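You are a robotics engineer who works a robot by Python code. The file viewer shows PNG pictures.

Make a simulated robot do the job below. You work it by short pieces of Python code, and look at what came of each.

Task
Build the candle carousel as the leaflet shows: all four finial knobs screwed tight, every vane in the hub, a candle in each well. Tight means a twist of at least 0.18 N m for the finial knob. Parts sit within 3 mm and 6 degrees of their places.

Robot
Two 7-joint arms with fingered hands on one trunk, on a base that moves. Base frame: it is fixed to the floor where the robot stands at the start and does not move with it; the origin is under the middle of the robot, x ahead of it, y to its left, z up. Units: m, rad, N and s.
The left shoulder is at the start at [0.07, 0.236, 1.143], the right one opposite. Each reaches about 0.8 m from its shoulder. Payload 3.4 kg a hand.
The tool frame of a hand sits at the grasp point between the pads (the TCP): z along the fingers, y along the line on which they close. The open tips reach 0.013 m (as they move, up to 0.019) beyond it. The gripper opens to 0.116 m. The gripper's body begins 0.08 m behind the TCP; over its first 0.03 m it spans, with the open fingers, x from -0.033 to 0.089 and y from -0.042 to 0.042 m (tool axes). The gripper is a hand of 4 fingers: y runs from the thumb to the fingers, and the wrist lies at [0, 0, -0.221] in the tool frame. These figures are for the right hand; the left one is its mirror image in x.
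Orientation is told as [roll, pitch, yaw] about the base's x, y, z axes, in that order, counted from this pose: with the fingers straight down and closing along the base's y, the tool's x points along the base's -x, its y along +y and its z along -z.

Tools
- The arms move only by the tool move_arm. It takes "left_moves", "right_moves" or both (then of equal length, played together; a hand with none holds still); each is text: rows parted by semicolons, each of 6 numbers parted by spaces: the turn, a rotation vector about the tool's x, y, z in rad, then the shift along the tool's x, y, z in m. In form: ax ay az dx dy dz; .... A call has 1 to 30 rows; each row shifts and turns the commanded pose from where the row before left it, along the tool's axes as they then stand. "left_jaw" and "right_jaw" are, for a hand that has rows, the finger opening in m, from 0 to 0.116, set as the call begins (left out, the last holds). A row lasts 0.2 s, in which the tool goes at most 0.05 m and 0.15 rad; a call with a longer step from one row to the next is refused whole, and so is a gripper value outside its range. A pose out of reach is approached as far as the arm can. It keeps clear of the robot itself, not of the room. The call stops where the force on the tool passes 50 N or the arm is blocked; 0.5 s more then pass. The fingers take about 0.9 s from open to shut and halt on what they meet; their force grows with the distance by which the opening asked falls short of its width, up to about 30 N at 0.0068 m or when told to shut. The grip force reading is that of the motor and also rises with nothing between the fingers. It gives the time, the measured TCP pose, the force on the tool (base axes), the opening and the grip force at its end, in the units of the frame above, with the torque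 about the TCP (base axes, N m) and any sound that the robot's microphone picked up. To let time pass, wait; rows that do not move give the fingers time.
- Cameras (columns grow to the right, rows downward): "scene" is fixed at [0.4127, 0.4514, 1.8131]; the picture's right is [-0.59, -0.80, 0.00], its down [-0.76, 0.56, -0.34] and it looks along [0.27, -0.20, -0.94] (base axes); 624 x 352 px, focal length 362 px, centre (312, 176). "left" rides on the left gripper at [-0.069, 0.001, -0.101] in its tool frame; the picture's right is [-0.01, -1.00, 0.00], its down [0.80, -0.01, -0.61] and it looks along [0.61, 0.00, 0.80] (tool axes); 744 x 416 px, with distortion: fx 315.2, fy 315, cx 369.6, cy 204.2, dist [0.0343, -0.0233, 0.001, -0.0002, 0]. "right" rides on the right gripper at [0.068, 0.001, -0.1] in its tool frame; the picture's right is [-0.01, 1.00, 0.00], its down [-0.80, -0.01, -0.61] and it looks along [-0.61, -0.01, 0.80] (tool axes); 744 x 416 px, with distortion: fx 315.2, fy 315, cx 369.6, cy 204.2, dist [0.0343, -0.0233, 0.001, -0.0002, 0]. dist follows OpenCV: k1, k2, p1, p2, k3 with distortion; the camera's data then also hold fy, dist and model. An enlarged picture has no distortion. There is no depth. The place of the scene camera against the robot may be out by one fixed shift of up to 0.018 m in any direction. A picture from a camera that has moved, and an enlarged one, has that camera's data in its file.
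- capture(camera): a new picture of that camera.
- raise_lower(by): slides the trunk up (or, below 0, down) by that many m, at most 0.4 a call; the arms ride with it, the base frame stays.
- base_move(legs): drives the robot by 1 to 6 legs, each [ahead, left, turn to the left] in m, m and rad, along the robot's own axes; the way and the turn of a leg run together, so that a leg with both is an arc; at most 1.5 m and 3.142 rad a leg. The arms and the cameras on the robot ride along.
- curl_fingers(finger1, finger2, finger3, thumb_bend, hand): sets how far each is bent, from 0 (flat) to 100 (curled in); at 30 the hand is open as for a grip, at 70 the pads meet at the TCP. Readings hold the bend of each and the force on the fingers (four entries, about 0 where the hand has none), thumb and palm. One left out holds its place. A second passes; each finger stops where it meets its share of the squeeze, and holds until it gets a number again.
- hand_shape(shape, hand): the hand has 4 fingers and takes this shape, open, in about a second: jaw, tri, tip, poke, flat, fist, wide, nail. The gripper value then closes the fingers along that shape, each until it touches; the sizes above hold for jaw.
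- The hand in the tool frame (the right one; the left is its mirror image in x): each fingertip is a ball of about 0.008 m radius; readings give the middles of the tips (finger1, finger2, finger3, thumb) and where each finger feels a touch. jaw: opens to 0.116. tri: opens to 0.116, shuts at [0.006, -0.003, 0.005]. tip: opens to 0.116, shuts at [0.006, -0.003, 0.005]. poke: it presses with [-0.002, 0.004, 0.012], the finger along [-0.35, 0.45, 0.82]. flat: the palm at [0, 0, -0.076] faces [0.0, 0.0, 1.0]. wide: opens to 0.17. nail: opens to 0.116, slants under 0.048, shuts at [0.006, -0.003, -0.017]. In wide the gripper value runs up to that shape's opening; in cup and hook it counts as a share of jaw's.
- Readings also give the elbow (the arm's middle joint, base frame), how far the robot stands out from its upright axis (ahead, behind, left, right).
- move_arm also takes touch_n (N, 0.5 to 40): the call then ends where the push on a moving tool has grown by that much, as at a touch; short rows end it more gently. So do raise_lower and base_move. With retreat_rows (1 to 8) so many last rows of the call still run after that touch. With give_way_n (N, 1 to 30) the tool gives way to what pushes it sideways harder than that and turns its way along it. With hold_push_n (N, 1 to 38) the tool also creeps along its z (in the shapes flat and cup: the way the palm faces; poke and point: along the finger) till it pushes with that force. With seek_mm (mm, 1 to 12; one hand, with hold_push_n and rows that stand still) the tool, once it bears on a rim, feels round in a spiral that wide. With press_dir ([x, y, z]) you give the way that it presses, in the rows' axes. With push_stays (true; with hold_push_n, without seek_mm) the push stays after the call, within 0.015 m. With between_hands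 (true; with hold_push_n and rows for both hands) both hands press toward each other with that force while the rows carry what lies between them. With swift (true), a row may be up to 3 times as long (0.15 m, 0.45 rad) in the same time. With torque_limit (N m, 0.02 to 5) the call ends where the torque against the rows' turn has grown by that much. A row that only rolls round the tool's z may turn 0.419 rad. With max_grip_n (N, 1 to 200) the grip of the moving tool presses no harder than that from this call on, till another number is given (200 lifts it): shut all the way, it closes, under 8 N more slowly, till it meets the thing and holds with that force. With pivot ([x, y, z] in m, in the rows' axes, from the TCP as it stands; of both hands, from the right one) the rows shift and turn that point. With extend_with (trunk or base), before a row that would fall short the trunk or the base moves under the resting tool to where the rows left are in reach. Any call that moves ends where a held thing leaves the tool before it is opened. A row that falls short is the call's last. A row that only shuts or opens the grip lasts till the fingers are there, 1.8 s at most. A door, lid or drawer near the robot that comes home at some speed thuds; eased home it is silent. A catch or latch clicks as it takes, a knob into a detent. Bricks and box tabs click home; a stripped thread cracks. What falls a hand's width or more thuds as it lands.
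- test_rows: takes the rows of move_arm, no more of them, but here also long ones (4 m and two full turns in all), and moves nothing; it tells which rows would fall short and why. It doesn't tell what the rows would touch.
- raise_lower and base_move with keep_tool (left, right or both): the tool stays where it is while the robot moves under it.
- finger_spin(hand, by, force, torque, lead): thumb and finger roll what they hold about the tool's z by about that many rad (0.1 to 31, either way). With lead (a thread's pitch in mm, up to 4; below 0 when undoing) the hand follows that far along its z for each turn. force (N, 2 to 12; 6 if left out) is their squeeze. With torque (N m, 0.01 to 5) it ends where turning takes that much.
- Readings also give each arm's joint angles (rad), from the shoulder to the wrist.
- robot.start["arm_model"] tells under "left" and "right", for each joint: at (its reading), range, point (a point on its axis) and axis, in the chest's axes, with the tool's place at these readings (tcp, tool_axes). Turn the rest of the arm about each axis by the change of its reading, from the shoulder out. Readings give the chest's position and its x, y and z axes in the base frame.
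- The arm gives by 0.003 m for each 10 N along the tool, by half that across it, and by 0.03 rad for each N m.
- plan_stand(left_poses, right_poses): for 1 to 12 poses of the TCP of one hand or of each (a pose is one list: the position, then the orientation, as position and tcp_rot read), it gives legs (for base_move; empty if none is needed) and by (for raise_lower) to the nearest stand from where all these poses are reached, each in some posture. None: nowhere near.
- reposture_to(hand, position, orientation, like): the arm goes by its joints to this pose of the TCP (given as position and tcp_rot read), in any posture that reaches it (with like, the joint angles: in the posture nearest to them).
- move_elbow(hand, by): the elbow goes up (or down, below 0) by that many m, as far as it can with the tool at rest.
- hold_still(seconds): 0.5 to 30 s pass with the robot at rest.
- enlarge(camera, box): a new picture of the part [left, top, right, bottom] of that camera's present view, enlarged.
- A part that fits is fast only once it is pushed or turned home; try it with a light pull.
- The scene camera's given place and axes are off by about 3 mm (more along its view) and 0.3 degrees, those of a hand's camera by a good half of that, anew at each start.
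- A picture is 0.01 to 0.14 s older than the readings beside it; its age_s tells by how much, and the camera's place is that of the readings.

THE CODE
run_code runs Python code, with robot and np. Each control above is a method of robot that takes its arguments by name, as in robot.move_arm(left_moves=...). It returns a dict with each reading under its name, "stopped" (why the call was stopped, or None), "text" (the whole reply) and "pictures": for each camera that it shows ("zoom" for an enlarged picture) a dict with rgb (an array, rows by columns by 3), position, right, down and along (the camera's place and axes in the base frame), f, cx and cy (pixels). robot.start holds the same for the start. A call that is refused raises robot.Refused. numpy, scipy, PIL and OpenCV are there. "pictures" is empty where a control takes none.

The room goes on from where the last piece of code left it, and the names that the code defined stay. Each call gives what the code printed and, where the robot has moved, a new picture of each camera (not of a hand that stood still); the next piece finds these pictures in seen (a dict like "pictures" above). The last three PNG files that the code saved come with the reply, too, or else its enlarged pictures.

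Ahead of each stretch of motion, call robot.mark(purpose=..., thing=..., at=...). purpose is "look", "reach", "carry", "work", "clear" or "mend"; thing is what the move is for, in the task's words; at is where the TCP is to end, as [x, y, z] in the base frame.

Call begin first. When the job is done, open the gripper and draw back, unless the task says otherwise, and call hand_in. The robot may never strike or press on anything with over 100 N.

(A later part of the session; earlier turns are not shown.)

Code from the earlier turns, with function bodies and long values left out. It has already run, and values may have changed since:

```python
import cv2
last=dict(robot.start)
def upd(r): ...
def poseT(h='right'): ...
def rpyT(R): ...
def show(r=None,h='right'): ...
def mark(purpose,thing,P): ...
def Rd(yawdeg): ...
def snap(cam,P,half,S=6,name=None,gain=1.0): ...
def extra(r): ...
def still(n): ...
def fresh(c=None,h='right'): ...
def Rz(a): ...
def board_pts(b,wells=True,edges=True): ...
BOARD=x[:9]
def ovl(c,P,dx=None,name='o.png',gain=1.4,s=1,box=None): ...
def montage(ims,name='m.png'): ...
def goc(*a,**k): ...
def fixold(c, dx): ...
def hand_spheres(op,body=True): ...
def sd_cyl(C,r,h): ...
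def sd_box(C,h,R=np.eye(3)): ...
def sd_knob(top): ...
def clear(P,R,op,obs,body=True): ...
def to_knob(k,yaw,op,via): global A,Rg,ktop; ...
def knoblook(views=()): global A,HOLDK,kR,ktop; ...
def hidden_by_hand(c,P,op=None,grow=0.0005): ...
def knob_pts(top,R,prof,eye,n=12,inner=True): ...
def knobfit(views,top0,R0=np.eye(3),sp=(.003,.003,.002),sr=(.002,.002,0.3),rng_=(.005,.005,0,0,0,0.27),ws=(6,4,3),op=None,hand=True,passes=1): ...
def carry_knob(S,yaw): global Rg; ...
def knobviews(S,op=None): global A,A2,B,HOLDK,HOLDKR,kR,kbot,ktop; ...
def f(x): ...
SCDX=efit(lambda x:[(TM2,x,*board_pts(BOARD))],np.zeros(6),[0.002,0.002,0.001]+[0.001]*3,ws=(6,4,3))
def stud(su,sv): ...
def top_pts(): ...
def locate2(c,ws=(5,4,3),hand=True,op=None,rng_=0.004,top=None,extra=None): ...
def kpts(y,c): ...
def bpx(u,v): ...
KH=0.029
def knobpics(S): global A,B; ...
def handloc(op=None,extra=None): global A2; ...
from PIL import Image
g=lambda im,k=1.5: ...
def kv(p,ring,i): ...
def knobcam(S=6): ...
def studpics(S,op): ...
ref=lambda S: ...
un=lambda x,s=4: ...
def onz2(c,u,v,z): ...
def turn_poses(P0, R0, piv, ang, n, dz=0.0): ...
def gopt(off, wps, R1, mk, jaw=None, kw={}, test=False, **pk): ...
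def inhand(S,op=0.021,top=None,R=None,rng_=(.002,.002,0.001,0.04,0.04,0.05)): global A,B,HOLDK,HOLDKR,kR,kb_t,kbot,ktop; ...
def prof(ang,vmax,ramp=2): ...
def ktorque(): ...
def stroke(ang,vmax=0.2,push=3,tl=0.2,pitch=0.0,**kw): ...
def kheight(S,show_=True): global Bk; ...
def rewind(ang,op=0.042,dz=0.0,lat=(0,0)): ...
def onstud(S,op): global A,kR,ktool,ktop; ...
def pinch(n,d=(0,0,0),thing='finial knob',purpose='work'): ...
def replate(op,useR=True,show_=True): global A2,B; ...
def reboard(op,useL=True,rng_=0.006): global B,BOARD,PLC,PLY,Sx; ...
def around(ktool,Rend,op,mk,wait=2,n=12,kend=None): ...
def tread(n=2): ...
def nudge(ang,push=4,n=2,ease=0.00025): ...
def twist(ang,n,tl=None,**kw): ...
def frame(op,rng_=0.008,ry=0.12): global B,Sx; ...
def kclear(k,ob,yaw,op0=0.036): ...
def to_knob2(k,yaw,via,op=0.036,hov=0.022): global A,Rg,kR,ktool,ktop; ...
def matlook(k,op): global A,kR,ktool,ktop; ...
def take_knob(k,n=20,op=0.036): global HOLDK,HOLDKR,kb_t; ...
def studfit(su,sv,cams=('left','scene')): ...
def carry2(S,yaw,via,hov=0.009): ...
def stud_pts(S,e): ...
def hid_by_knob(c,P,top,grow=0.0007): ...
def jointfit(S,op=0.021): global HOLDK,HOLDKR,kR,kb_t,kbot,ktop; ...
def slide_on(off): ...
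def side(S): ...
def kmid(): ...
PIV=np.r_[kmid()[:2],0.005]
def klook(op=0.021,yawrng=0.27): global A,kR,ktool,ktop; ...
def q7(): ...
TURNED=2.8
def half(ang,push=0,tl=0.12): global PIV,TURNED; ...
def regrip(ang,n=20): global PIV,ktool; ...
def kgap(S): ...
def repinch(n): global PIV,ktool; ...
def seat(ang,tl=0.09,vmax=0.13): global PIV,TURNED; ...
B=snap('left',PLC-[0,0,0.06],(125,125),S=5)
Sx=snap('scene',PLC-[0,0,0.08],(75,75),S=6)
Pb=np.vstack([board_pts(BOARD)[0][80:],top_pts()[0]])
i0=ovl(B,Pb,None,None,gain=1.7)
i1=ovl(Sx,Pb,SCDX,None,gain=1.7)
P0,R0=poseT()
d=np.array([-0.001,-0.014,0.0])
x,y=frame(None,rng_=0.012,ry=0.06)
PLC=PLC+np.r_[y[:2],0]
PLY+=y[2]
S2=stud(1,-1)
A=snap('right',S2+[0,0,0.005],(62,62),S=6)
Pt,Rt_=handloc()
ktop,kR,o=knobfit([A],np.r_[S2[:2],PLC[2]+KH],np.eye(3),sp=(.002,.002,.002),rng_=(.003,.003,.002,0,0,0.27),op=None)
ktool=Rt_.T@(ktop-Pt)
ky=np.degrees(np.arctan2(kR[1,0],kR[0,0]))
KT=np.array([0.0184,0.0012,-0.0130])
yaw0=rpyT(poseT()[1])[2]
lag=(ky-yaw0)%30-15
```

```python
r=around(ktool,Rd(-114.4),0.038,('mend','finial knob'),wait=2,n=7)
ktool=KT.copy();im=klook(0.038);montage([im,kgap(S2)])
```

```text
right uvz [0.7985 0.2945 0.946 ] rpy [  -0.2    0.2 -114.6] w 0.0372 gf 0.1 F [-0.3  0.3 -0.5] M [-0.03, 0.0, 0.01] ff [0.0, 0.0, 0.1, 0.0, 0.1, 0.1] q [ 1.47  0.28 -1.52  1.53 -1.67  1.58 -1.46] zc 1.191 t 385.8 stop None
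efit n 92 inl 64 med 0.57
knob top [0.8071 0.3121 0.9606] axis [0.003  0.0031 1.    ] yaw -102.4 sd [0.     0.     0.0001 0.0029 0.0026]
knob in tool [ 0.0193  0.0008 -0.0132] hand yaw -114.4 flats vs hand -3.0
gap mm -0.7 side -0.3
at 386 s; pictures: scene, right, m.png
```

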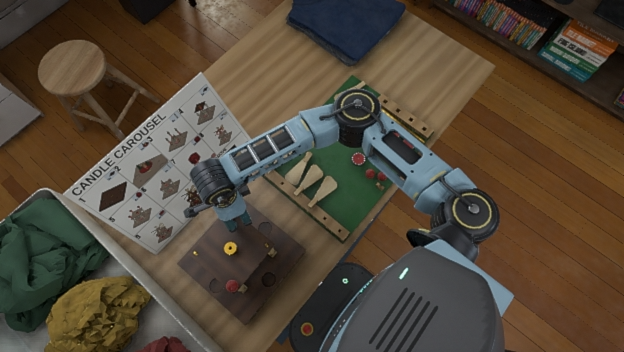

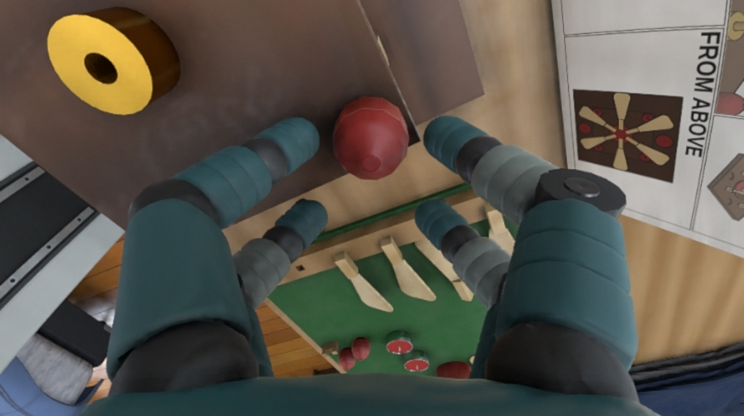

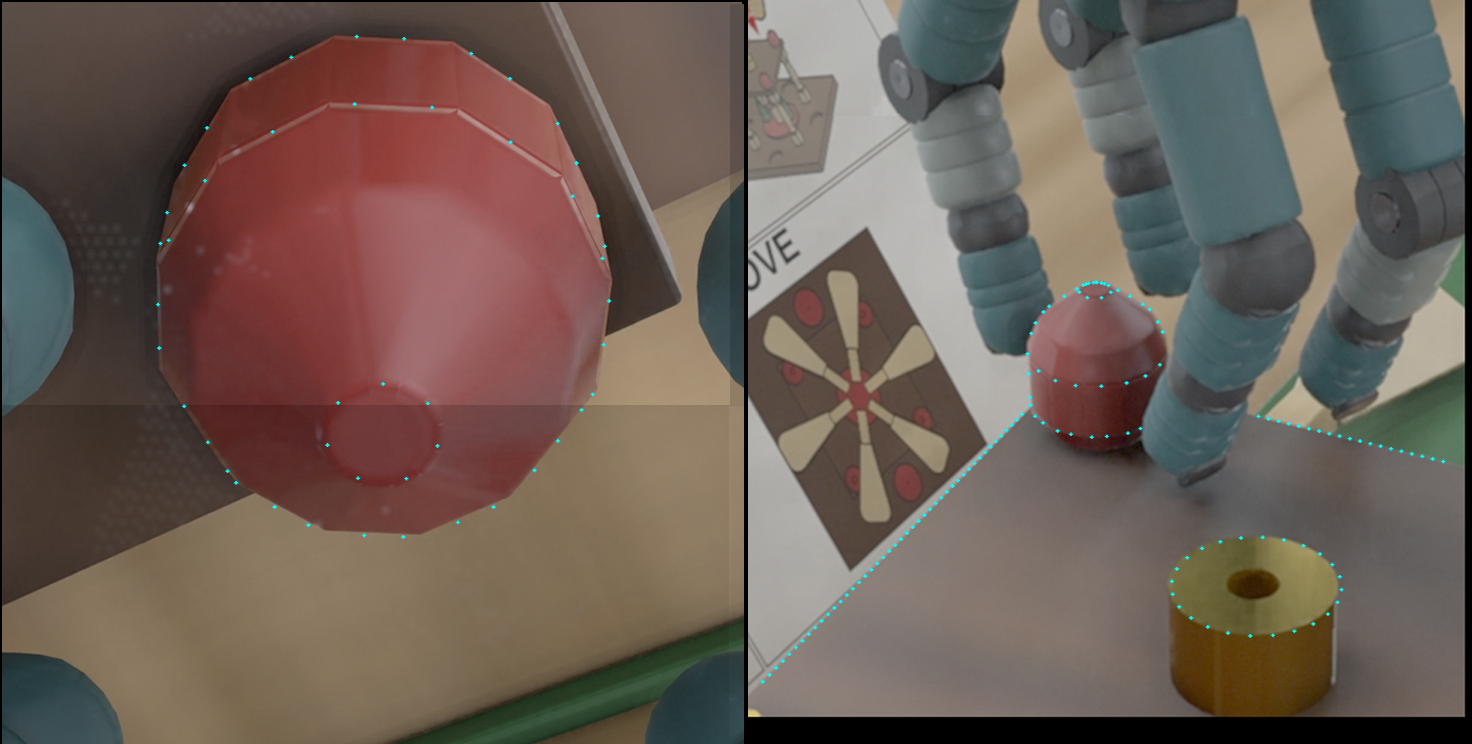

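```python
def pinch(n,d=(0,0,0),thing='finial knob',purpose='work'):
    P0,R0=poseT();mark(purpose,thing,P0+R0@np.array(d))
    r=upd(robot.move_arm(right_moves='0 0 0 %.5f %.5f %.5f; '%tuple(d)+still(3),right_jaw=0.0,max_grip_n=n))
    for i in range(3):
        if last['right_finger forces'][0]>0.7*n: break
        r=upd(robot.hold_still(seconds=0.5))
    show();extra(r);print(last['right_fingertips'])
    if last['right_finger forces'][0]<0.5*n: raise RuntimeError('no grip')
    return r
def repinch(n,gain=0.8):
    global PIV,ktool
    d=ktool-KT;pinch(n,np.clip(d*gain,-0.0025,0.0025));ktool=KT.copy();im=klook();m=kmid();PIV=np.r_[m[0],min(m[1],0.0015),0.005];print('mid',m)
    if abs(m[0]-0.0186)>0.0016: montage([im]);raise RuntimeError('off centre')
    return im
montage([repinch(20)])
```

```text
right uvz [0.7989 0.2955 0.9457] rpy [  -0.1    0.2 -114.5] w 0.0161 gf 9.0 F [-0.  -0.2 -0.6] M [-0.02, 0.01, -0.02] ff [14.4, 0.1, 0.0, 0.0, 14.6, 0.1] q [ 1.47  0.27 -1.52  1.53 -1.67  1.58 -1.46] zc 1.191 t 388.1 stop None
  >> right_mean force: [-0.18, 0.09, 0.22]
  >> right_touch: [[0.0166, 0.014, 0.0035], -, -, [0.0176, -0.0121, 0.0031]]
[[0.0188, 0.0184, 0.0038], [-0.0186, 0.0058, 0.0028], [-0.0188, -0.0045, 0.0032], [0.0179, -0.0173, 0.0032]]
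efit n 78 inl 52 med 0.53
knob top [0.8061 0.3092 0.959 ] axis [-0.0003 -0.0051  1.    ] yaw -104.6 sd [0.     0.0001 0.0001 0.0028 0.0036]
knob in tool [ 0.0161  0.002  -0.0125] hand yaw -114.4 flats vs hand -5.2
mid [0.0161 0.002  0.0042]
Traceback (most recent call last):
  File "code148", line 16, in <module>
    montage([repinch(20)])
             ~~~~~~~^^^^
  File "code148", line 14, in repinch
    if abs(m[0]-0.0186)>0.0016: montage([im]);raise RuntimeError('off centre')
                                              ^^^^^^^^^^^^^^^^^^^^^^^^^^^^^^^^
RuntimeError: off centre
at 388 s; pictures: scene, right, m.png
```

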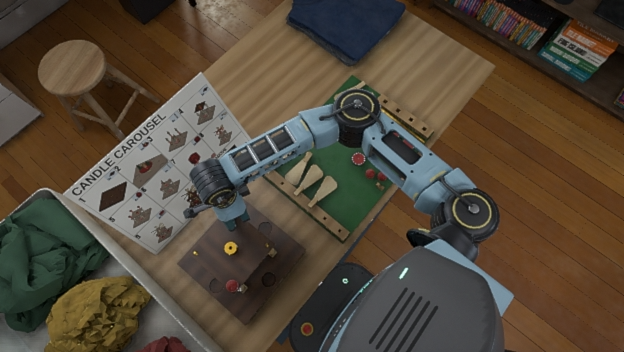

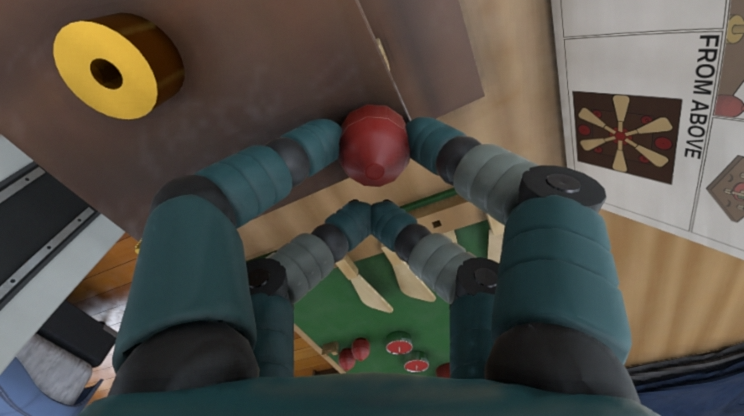

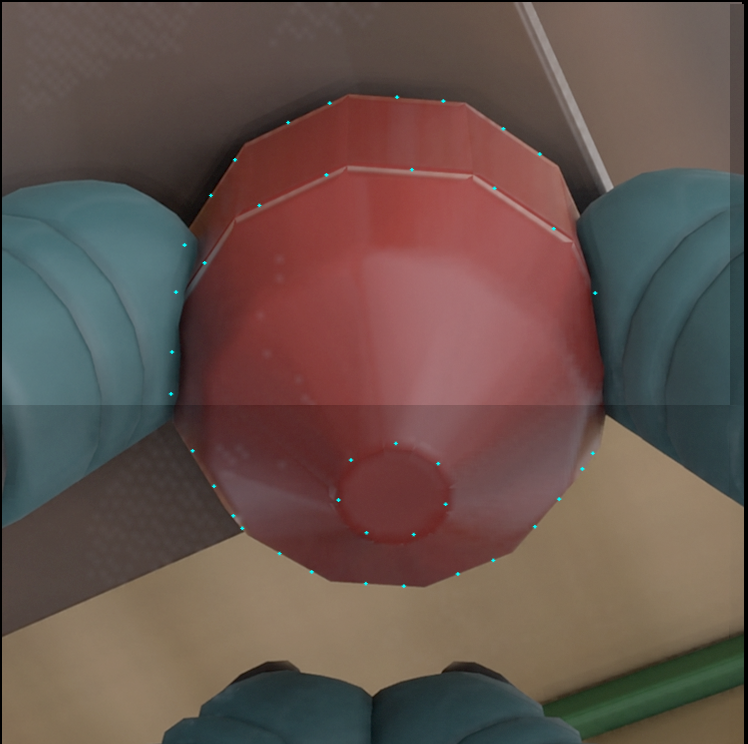

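```python
montage([kgap(S2),side(S2)])
```

```text
gap mm -0.01 side -0.96
at 388 s; pictures: m.png
```

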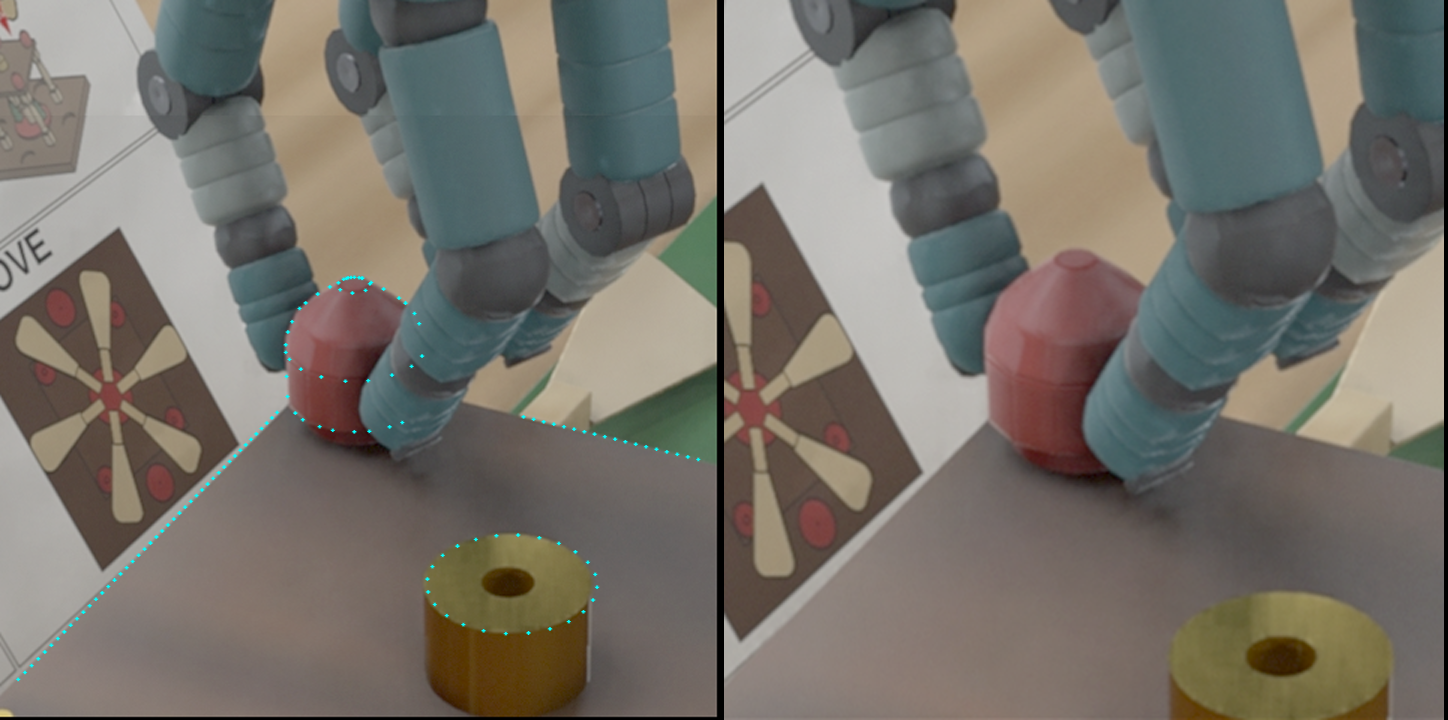

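```python
KT=np.array([0.0193,0.0012,-0.0130])
P0,R0=poseT();mark('mend','finial knob',P0+R0@[-0.0015,0,0])
r=upd(robot.move_arm(right_moves=still(1)+'; 0 0 0 -0.0015 0.0004 0; '+still(1),right_jaw=0.032));show()
ktool=KT.copy();im=klook(0.032);montage([im])
```

```text
right uvz [0.7985 0.2948 0.9462] rpy [  -0.1    0.3 -114.5] w 0.0332 gf 0.0 F [-0.4 -0.   0.4] M [-0.03, 0.01, -0.03] ff [0.0, 0.0, 0.1, 0.1, 0.0, 0.0] q [ 1.47  0.28 -1.52  1.53 -1.67  1.58 -1.46] zc 1.191 t 389.5 stop None
efit n 92 inl 61 med 0.71
knob top [0.8059 0.3097 0.9601] axis [-0.0037 -0.0026  1.    ] yaw -104.8 sd [0.     0.0001 0.0001 0.003  0.003 ]
knob in tool [ 0.0175  0.0012 -0.0125] hand yaw -114.5 flats vs hand -5.3
at 390 s; pictures: scene, right, m.png
```

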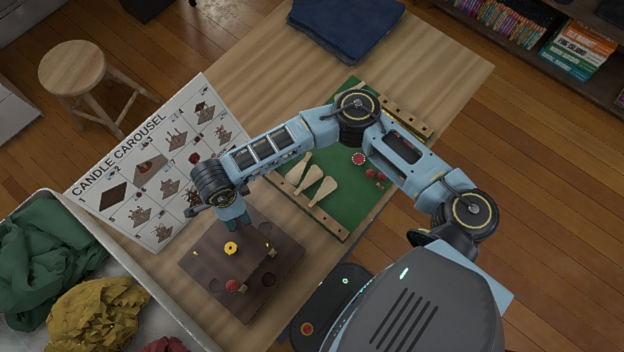

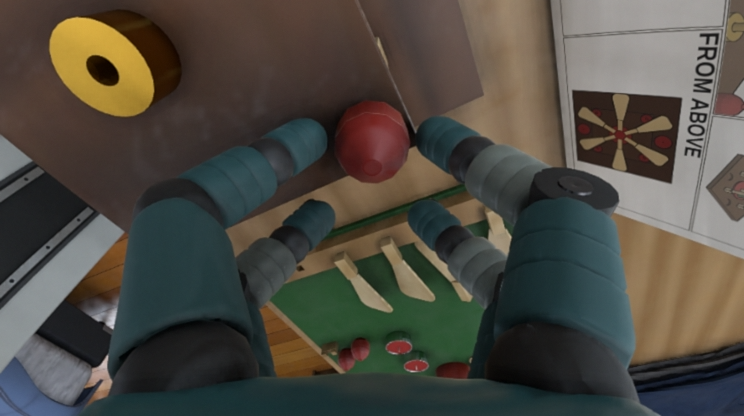

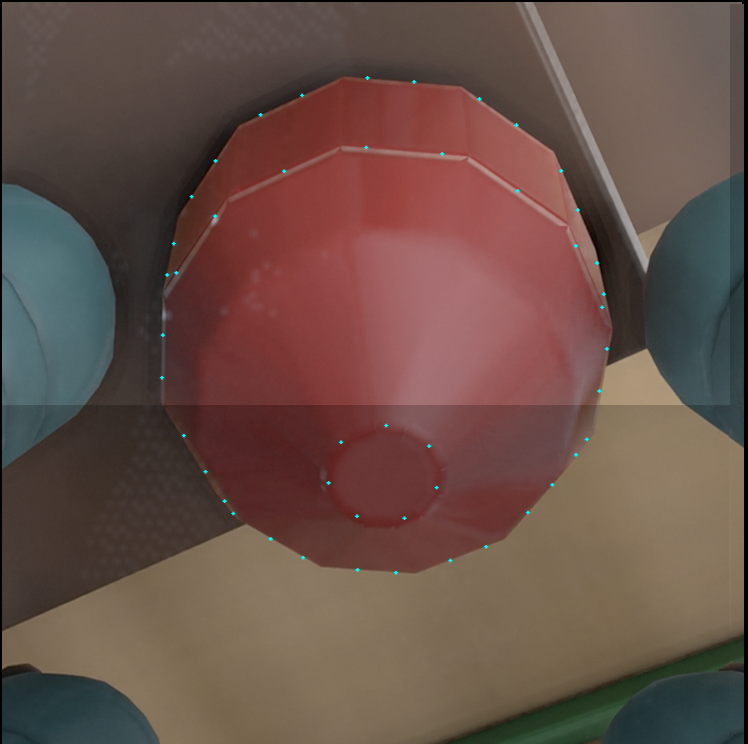

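```python
def centre(op,tol=0.00055,maxit=2,purpose='work'):
    global ktool
    for i in range(maxit):
        d=ktool-KT
        if abs(d[0])<=tol and abs(d[1])<0.0013 and abs(d[2])<0.0018: break
        P0,R0=poseT();mark(purpose,'finial knob',P0+R0@d)
        upd(robot.move_arm(right_moves='0 0 0 %.5f %.5f %.5f'%tuple(d*[0.9,0.8,0.8])));ktool=KT.copy();klook(op)
    if abs(ktool[0]-KT[0])>0.0009: raise RuntimeError('not centred')
def shut(n,purpose='work'):
    global PIV,ktool
    pinch(n,purpose=purpose);im=klook();m=kmid();PIV=np.r_[m[0],min(m[1],0.0015),0.005];print('mid',m)
    if abs(m[0]-0.0193)>0.0016: montage([im]);raise RuntimeError('off centre')
    return im
centre(0.032,purpose='mend');montage([shut(20)])
```

```text
efit n 91 inl 58 med 0.51
knob top [0.8061 0.3084 0.9606] axis [ 0.0012 -0.0021  1.    ] yaw -104.5 sd [0.     0.     0.0001 0.0029 0.0032]
knob in tool [ 0.0198  0.0013 -0.0133] hand yaw -114.4 flats vs hand -5.1
right uvz [0.7966 0.2934 0.9444] rpy [  -0.1    0.2 -114.5] w 0.0167 gf 20.2 F [ 0.8 -0.1  0. ] M [-0.03, -0.06, 0.06] ff [17.5, 0.1, 0.1, 0.1, 17.3, 0.1] q [ 1.47  0.29 -1.52  1.55 -1.67  1.58 -1.46] zc 1.191 t 392.7 stop None
  >> right_mean force: [0.17, 0.14, 0.27]
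  >> right_touch: [[0.0161, 0.0132, 0.0048], -, -, [0.0205, -0.0129, 0.0031]]
[[0.0191, 0.0182, 0.0048], [-0.0192, 0.0052, 0.003], [-0.0187, -0.0046, 0.003], [0.0186, -0.0184, 0.0033]]
efit n 87 inl 60 med 0.47
knob top [0.8051 0.3084 0.9601] axis [-0.0073 -0.0023  1.    ] yaw -108.9 sd [0.     0.     0.0001 0.0025 0.0029]
knob in tool [ 0.0195  0.0004 -0.0133] hand yaw -114.4 flats vs hand -9.5
mid [0.0196 0.0005 0.0042]
at 393 s; pictures: scene, right, m.png
```

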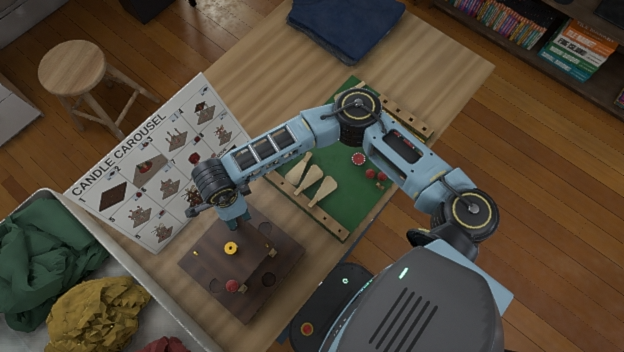

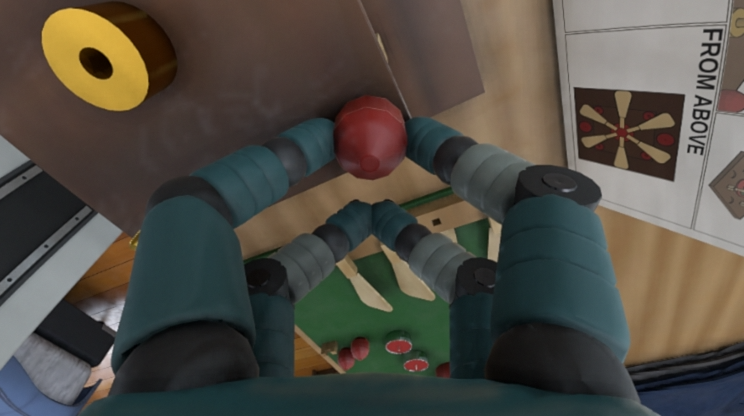

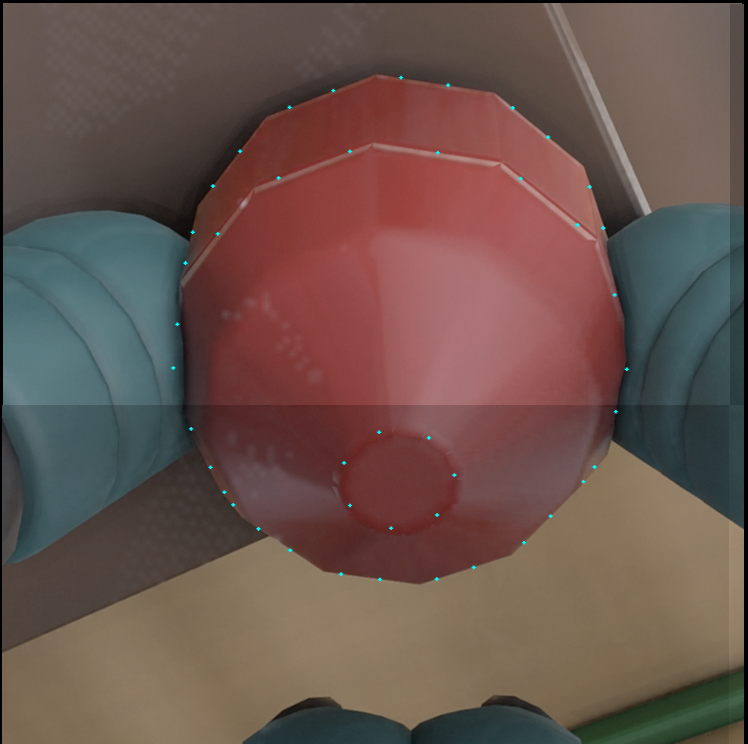

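```python
def seat(ang,tl=0.09,vmax=0.14,n=None):
    global PIV,TURNED
    kw=dict(max_grip_n=n) if n else {}
    P0,R0=poseT();y0=rpyT(R0)[2];a=prof(ang,vmax,ramp=1);piv=P0+R0@PIV
    mark('work','finial knob',piv+Rz(-ang)@(P0-piv))
    r=upd(robot.move_arm(right_moves='; '.join('0 0 %.4f 0 0 %.6f'%(x,x/2/np.pi*0.001) for x in a),pivot=[float(x) for x in PIV],torque_limit=tl,**kw));extra(r)
    TURNED+=np.radians((y0-rpyT(poseT()[1])[2]+10)%360-10);T=ktorque()
    im=klook();m=kmid();print('turns',round(TURNED/2/np.pi,2),'T',round(T,3),'mid',m,'ff',last['right_finger forces'][0],'F',last['right_wrist_force'],'q7',q7())
    if last['right_finger forces'][0]<10: montage([im]);raise RuntimeError('lost')
    PIV=np.r_[m[0],min(m[1],0.0015),0.005]
    return im,bool(r['stopped']) or abs(m[0]-0.0193)>0.0013 or T>0.085
TURNED=2.68*2*np.pi;ims=[]
for i in range(4):
    im,st=seat(0.84,n=26 if i==0 else None);ims.append(im)
    if st: break
montage([cv2.resize(i,None,fx=.6,fy=.6) for i in ims])
```

```text
>> right_touch: [[0.0185, 0.0129, 0.0038], -, -, [0.0194, -0.0129, 0.0035]]
efit n 84 inl 59 med 0.5
knob top [0.8055 0.311  0.959 ] axis [-0.0039  0.0032  1.    ] yaw -158.1 sd [0.     0.     0.0001 0.0033 0.0029]
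knob in tool [ 0.0195  0.0003 -0.0135] hand yaw -162.7 flats vs hand -10.4
turns 2.81 T 0.069 mid [0.0196 0.0004 0.0042] ff 22.7 F [0.4, -1.5, -0.4] q7 -0.583
  >> right_touch: [[0.0184, 0.0122, 0.0036], -, -, [0.0188, -0.0133, 0.0028]]
efit n 87 inl 63 med 0.44
knob top [0.806  0.3126 0.9606] axis [-0.0023  0.0058  1.    ] yaw 153.1 sd [0.     0.     0.0001 0.0028 0.0028]
knob in tool [ 0.0195  0.0003 -0.0135] hand yaw 149.1 flats vs hand -10.9
turns 2.95 T 0.052 mid [0.0196 0.0004 0.0042] ff 22.9 F [-0.1, -0.1, 0.5] q7 0.257
  >> right_touch: [[0.0188, 0.013, 0.0038], -, -, [0.0184, -0.0131, 0.0031]]
efit n 86 inl 59 med 0.4
knob top [0.8063 0.3135 0.96  ] axis [-0.0027  0.0114  0.9999] yaw 106.1 sd [0.     0.     0.0001 0.0027 0.0032]
knob in tool [ 0.0194  0.0004 -0.0136] hand yaw 101.2 flats vs hand -10.1
turns 3.08 T 0.076 mid [0.0197 0.0005 0.0042] ff 23.9 F [-0.5, -0.9, 0.8] q7 1.049
  >> right_touch: [[0.0188, 0.013, 0.0038], -, -, [0.0197, -0.013, 0.0036]]
  >> stopped in row 7 (right hand): the torque grew by the amount asked; the commanded pose is now the measured one
efit n 84 inl 59 med 0.57
knob top [0.8075 0.3115 0.9602] axis [0.0024 0.0102 0.9999] yaw 64.3 sd [0.     0.     0.0001 0.0029 0.0032]
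knob in tool [ 0.0193  0.0005 -0.0134] hand yaw 59.3 flats vs hand -10.0
turns 3.2 T 0.07 mid [0.0196 0.0005 0.0042] ff 23.7 F [-0.6, 1.4, 0.1] q7 1.726
at 401 s; pictures: scene, right, m.png
```

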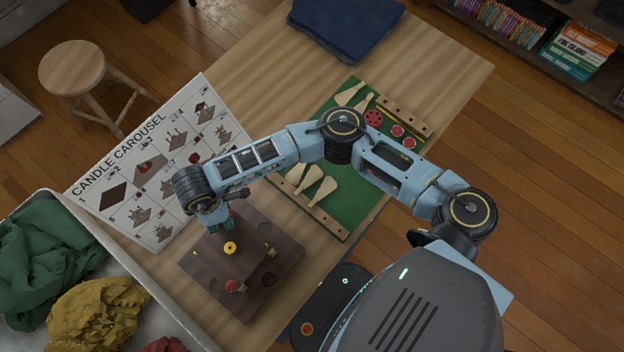

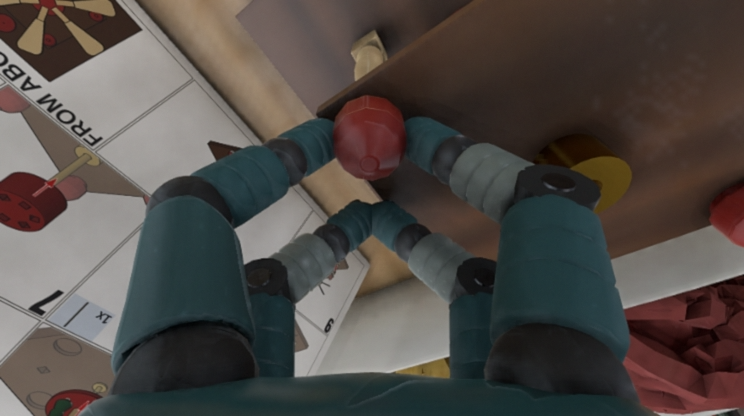

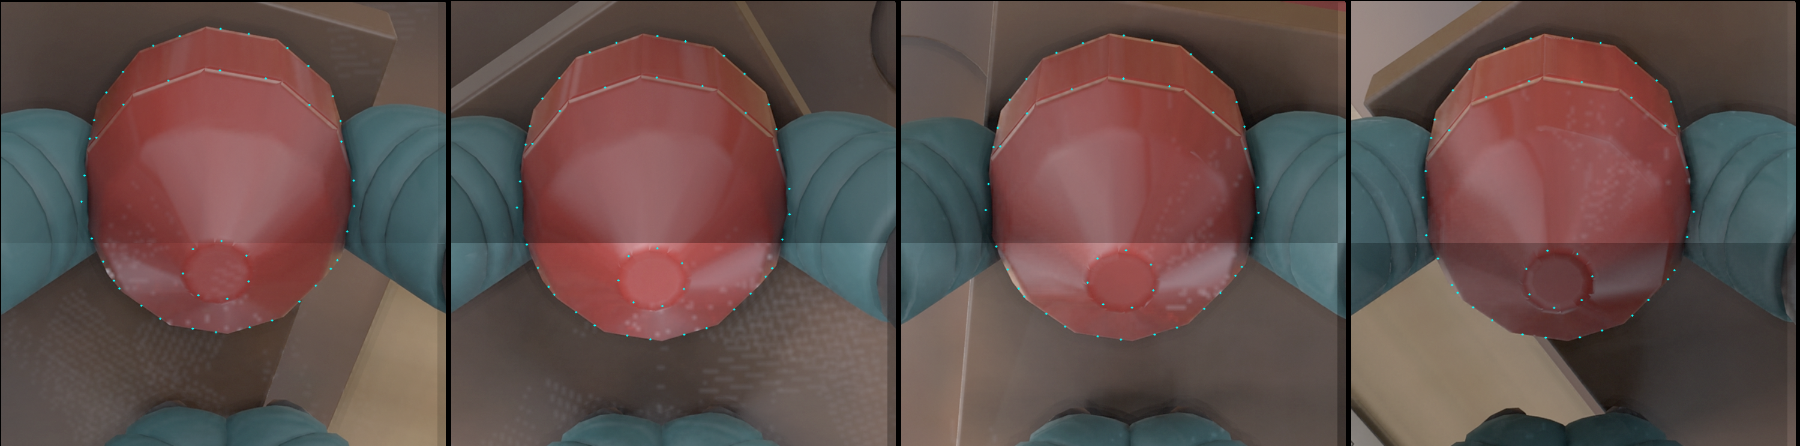

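```python
def tighten(goal=0.245,maxit=8,step=0.13,n=None):
    Ts=[];ims=[]
    for i in range(maxit):
        if q7()>2.9: print('wrist at its end');break
        T0=Ts[-1] if Ts else ktorque()
        a=float(np.clip((goal+0.02-T0)/0.45,0.07,step if T0>0.12 else 0.28));k=int(np.ceil(a/0.145))
        r=twist(a,k,tl=float(np.clip(goal+0.06-T0,0.1,0.25)),**(dict(max_grip_n=n) if n and i==0 else {}));T=ktorque()
        if T>goal-0.05: upd(robot.hold_still(seconds=0.5));T=(T+ktorque())/2
        Ts.append(T);ims.append(klook());m=kmid();print('  step',round(a,2),'T',round(T,3),'x',m[0].round(4),'ff',last['right_finger forces'][0],'F',last['right_wrist_force'])
        if T>=goal or abs(m[0]-0.0193)>0.0013 or last['right_finger forces'][0]<10: break
    montage([cv2.resize(i,None,fx=.6,fy=.6) for i in ims[-4:]]);return Ts
Ts=tighten(maxit=3,n=29)
```

```text
efit n 39 inl 22 med 0.82
knob top [0.8076 0.3099 0.9613] axis [-0.0112 -0.0009  0.9999] yaw 58.2 sd [0.0001 0.0001 0.0002 0.004  0.0039]
knob in tool [ 0.0217 -0.0004 -0.0154] hand yaw 43.4 flats vs hand -0.2
  step 0.28 T -0.026 x 0.0215 ff 0.0 F [1.2, 0.3, -0.7]
at 402 s; pictures: scene, right, m.png
```

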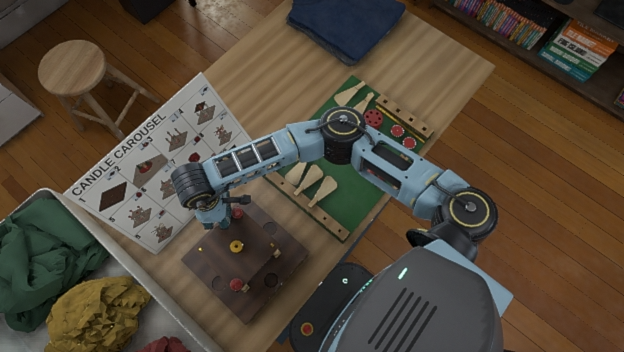

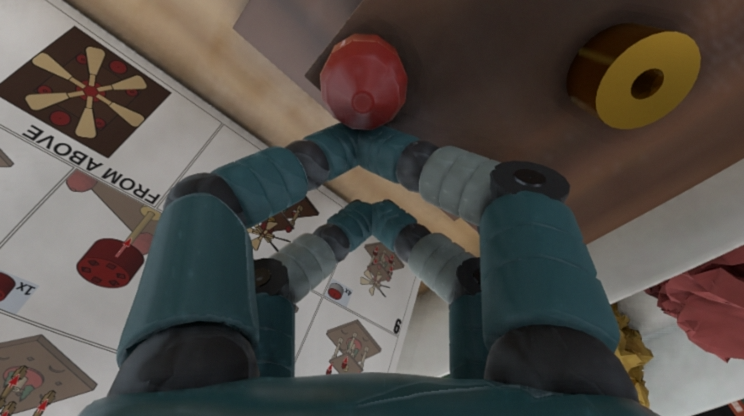

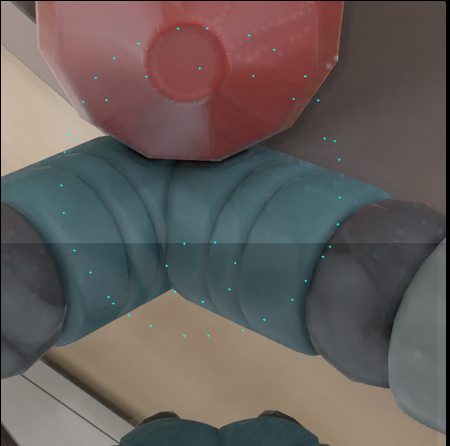

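```python
print(r['text'][-600:]);show()
A['dx']=None
x,y=frame(None,rng_=0.02,ry=0.08)
```

```text
r forces: [0.0, 0.0, 0.1, 0.1, 0.0, 0.0]
right_fingertips: [[0.0187, 0.0239, 0.0042], [-0.0186, 0.023, 0.0042], [-0.0188, -0.0233, 0.0033], [0.0175, -0.0242, 0.0036]]
right_joint angles: [1.468, 0.279, -1.52, 1.534, -1.672, 1.583, -1.464]
right_elbow: [0.654, 0.1676, 1.1667]
right joints allow a turn about the tool's z of: [4.538, -1.396]
trunk travel left (down, up): [-0.699, 0.241]
robot x, y, heading: [0.2584, 0.3684, 0.228]
stands out: [0.531, 0.263, 0.575, 0.342]
chest position: [0.2606, 0.3692, 1.191]
chest axes: [[0.9748, 0.223, -0.002], [-0.223, 0.9748, -0.0013], [0.0017, 0.0017, 1.0]]
right uvz [0.8231 0.3251 0.9459] rpy [ 0.  -0.1 43.4] w 0.012 gf 0.2 F [ 1.2  0.  -0.7] M [0.01, -0.01, -0.01] ff [0.0, 0.0, 0.1, 0.1, 0.1, 0.0] q [ 1.39  0.13 -1.4   1.34 -1.78  1.66  1.99] zc 1.1922 t 401.6 stop None
efit n 233 inl 174 med 0.44
board moved [-0.0058 -0.0078] -2.85 left dx [-0.0003 -0.0008 -0.0013 -0.0008  0.0014 -0.    ]
efit n 176 inl 91 med 0.84
plate moved [-0.0088 -0.012 ] -3.83
at 402 s; pictures: m.png
```

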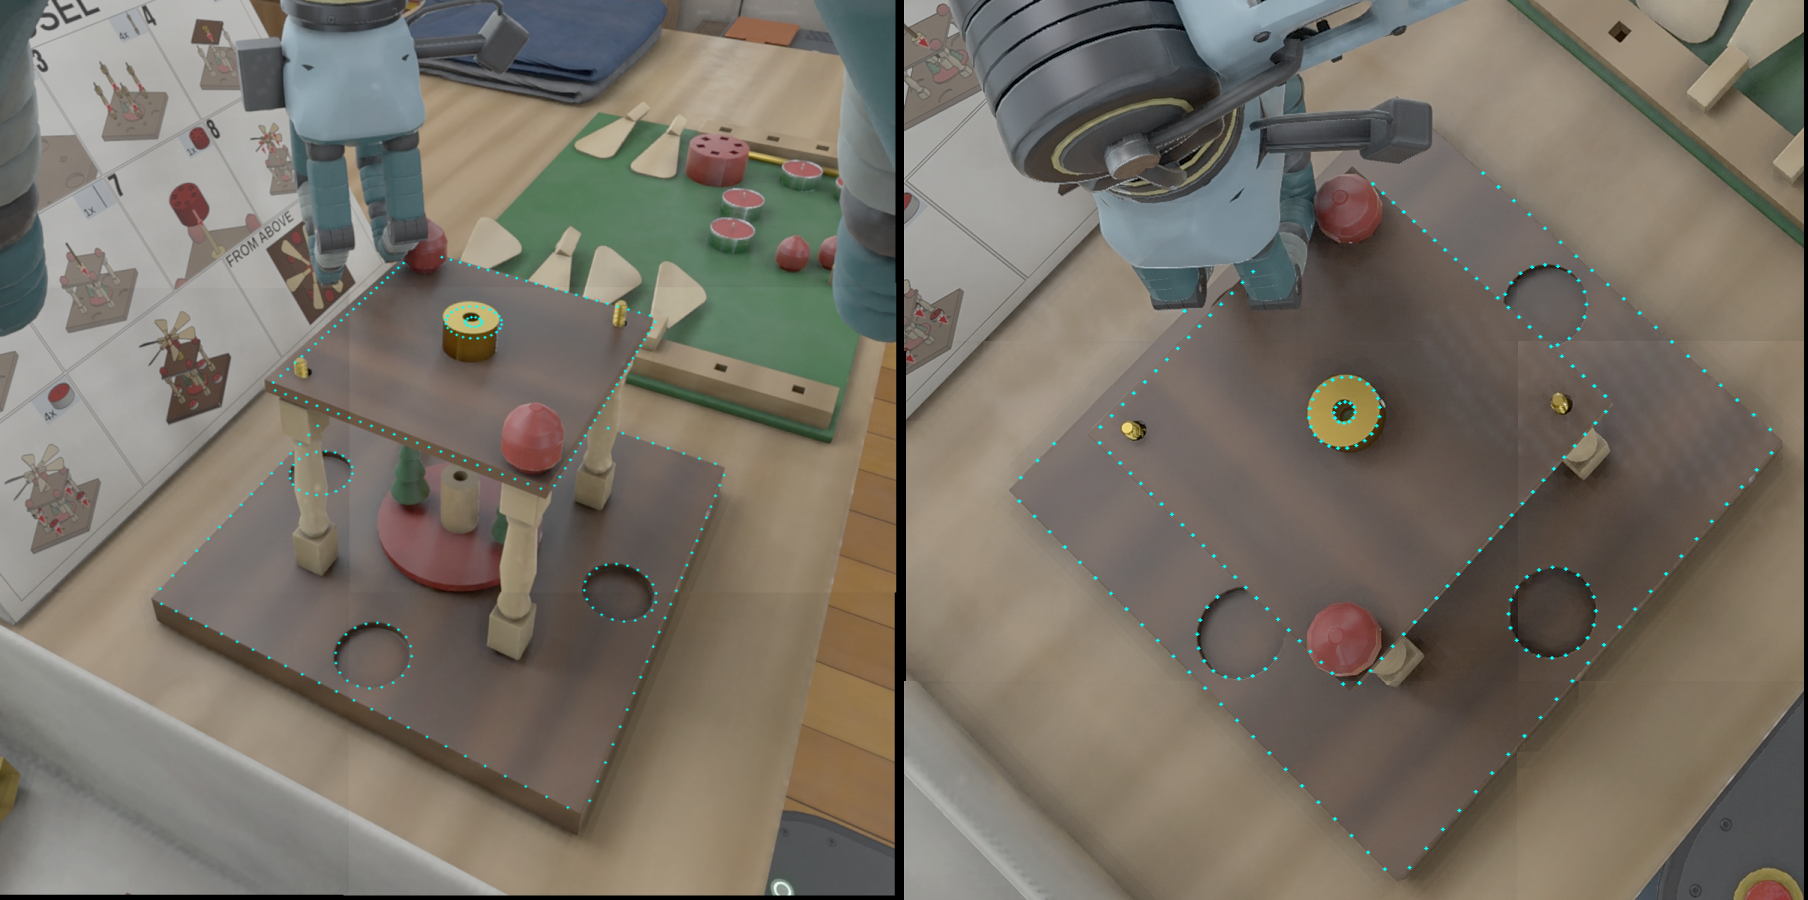

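```python
BOARD[:2]+=x[:2];BOARD[3]+=x[2];PLC=np.r_[BOARD[:2],PLC[2]];PLY=BOARD[3]
P0,R0=poseT()
r=goc([P0+R0@[-0.011,0,0]],None,vmax=0.003,mk=('mend','top plate'))
A['dx']=None
x,y=frame(None,rng_=0.003,ry=0.04)
```

```text
right uvz [0.8207 0.3248 0.9456] rpy [ 0.2 -0.1 43.3] w 0.0 gf 9.0 F [ 1.7  0.8 -0.2] M [0.0, -0.02, 0.04] ff [0.0, 0.0, 0.1, 0.0, 0.0, 0.0] q [ 1.39  0.13 -1.4   1.33 -1.78  1.66  1.99] zc 1.1921 t 402.5 stop stopped in row 2 (right hand): the held thing left the tool; the commanded pose is now the measured one
  >> stopped in row 2 (right hand): the held thing left the tool; the commanded pose is now the measured one
Traceback (most recent call last):
  File "code155", line 4, in <module>
    r=goc([P0+R0@[-0.011,0,0]],None,vmax=0.003,mk=('mend','top plate'))
  File "code70", line 6, in goc
    if r['stopped'] and 'touch_n' not in k.get('kw',{}): raise RuntimeError('stopped: '+r['stopped'])
                                                         ^^^^^^^^^^^^^^^^^^^^^^^^^^^^^^^^^^^^^^^^^^^^
RuntimeError: stopped: stopped in row 2 (right hand): the held thing left the tool; the commanded pose is now the measured one
at 403 s; pictures: scene, right
```

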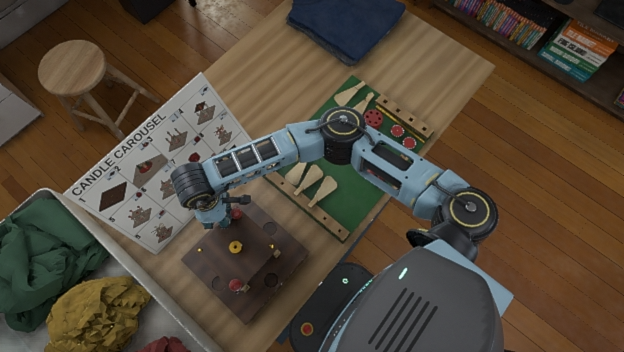

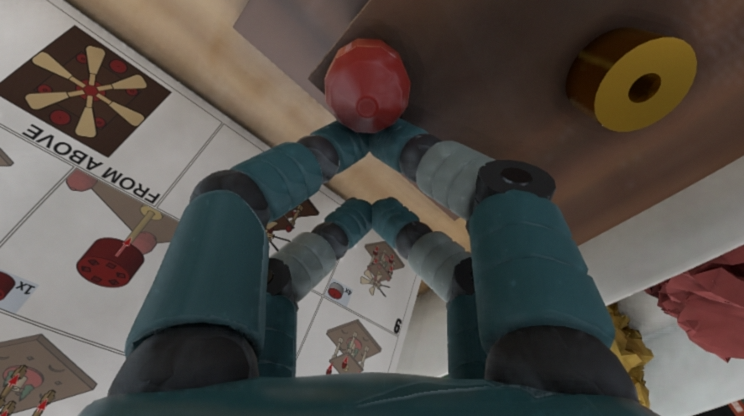

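```python
P0,R0=poseT();mark('mend','top plate',P0+R0@[-0.004,0,0])
r=upd(robot.move_arm(right_moves='0 0 0 -0.002 0 0; 0 0 0 -0.002 0 0; '+still(1),right_jaw=0.040));show();extra(r)
x,y=frame(0.04,rng_=0.003,ry=0.04);im0=np.array(Image.open('m.png'))
BOARD[:2]+=x[:2];BOARD[3]+=x[2];PLC=PLC+np.r_[y[:2],0];PLY+=y[2];print('plate vs board',PLC[:2]-BOARD[:2],np.degrees(PLY-BOARD[3]))
S2=stud(1,-1)
A=snap('right',S2+[0,0,0.012],(62,62),S=6);fresh(A);Pt,Rt_=handloc(op=0.04)
ktop,kR,o=knobfit([A],np.r_[S2[:2],PLC[2]+KH],np.eye(3),sp=(.002,.002,.002),rng_=(.003,.003,.002,0,0,0.27),op=0.04)
ktool=Rt_.T@(ktop-Pt);ky=np.degrees(np.arctan2(kR[1,0],kR[0,0]));print(ktool,'gap',ktop[2]-KH-PLC[2],A['dx'],'vertex yaw',ky)
Image.fromarray(ovl(A,o[0][2],A['dx'],None)).save('a.png')
```

```text
right uvz [0.8224 0.3269 0.9459] rpy [ 0.2  0.  43.3] w 0.0398 gf 0.1 F [-0.4  0.2  0. ] M [0.01, -0.01, 0.0] ff [0.0, 0.0, 0.0, 0.0, 0.0, 0.0] q [ 1.39  0.12 -1.4   1.31 -1.78  1.66  1.98] zc 1.1921 t 403.5 stop None
efit n 236 inl 185 med 0.44
board moved [-0.0001 -0.    ] -0.01 left dx [-0.0003 -0.0009 -0.0013 -0.0008  0.0015 -0.0002]
efit n 215 inl 129 med 0.76
plate moved [ 0.0008 -0.0012] 0.24
plate vs board [ 0.0008 -0.0012] 0.24808978603914064
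efit n 69 inl 57 med 0.32
efit n 86 inl 61 med 0.44
knob top [0.7967 0.2995 0.959 ] axis [ 0.0012 -0.0006  1.    ] yaw -4.6 sd [0.     0.     0.0001 0.0015 0.0016]
[ 0.0383 -0.0015 -0.0125] gap -8.407933140686108e-05 [-0.0004 -0.      0.0002  0.0013  0.0012  0.0004] vertex yaw -4.5763222234758585
at 403 s; pictures: scene, right, m.png, a.png
```

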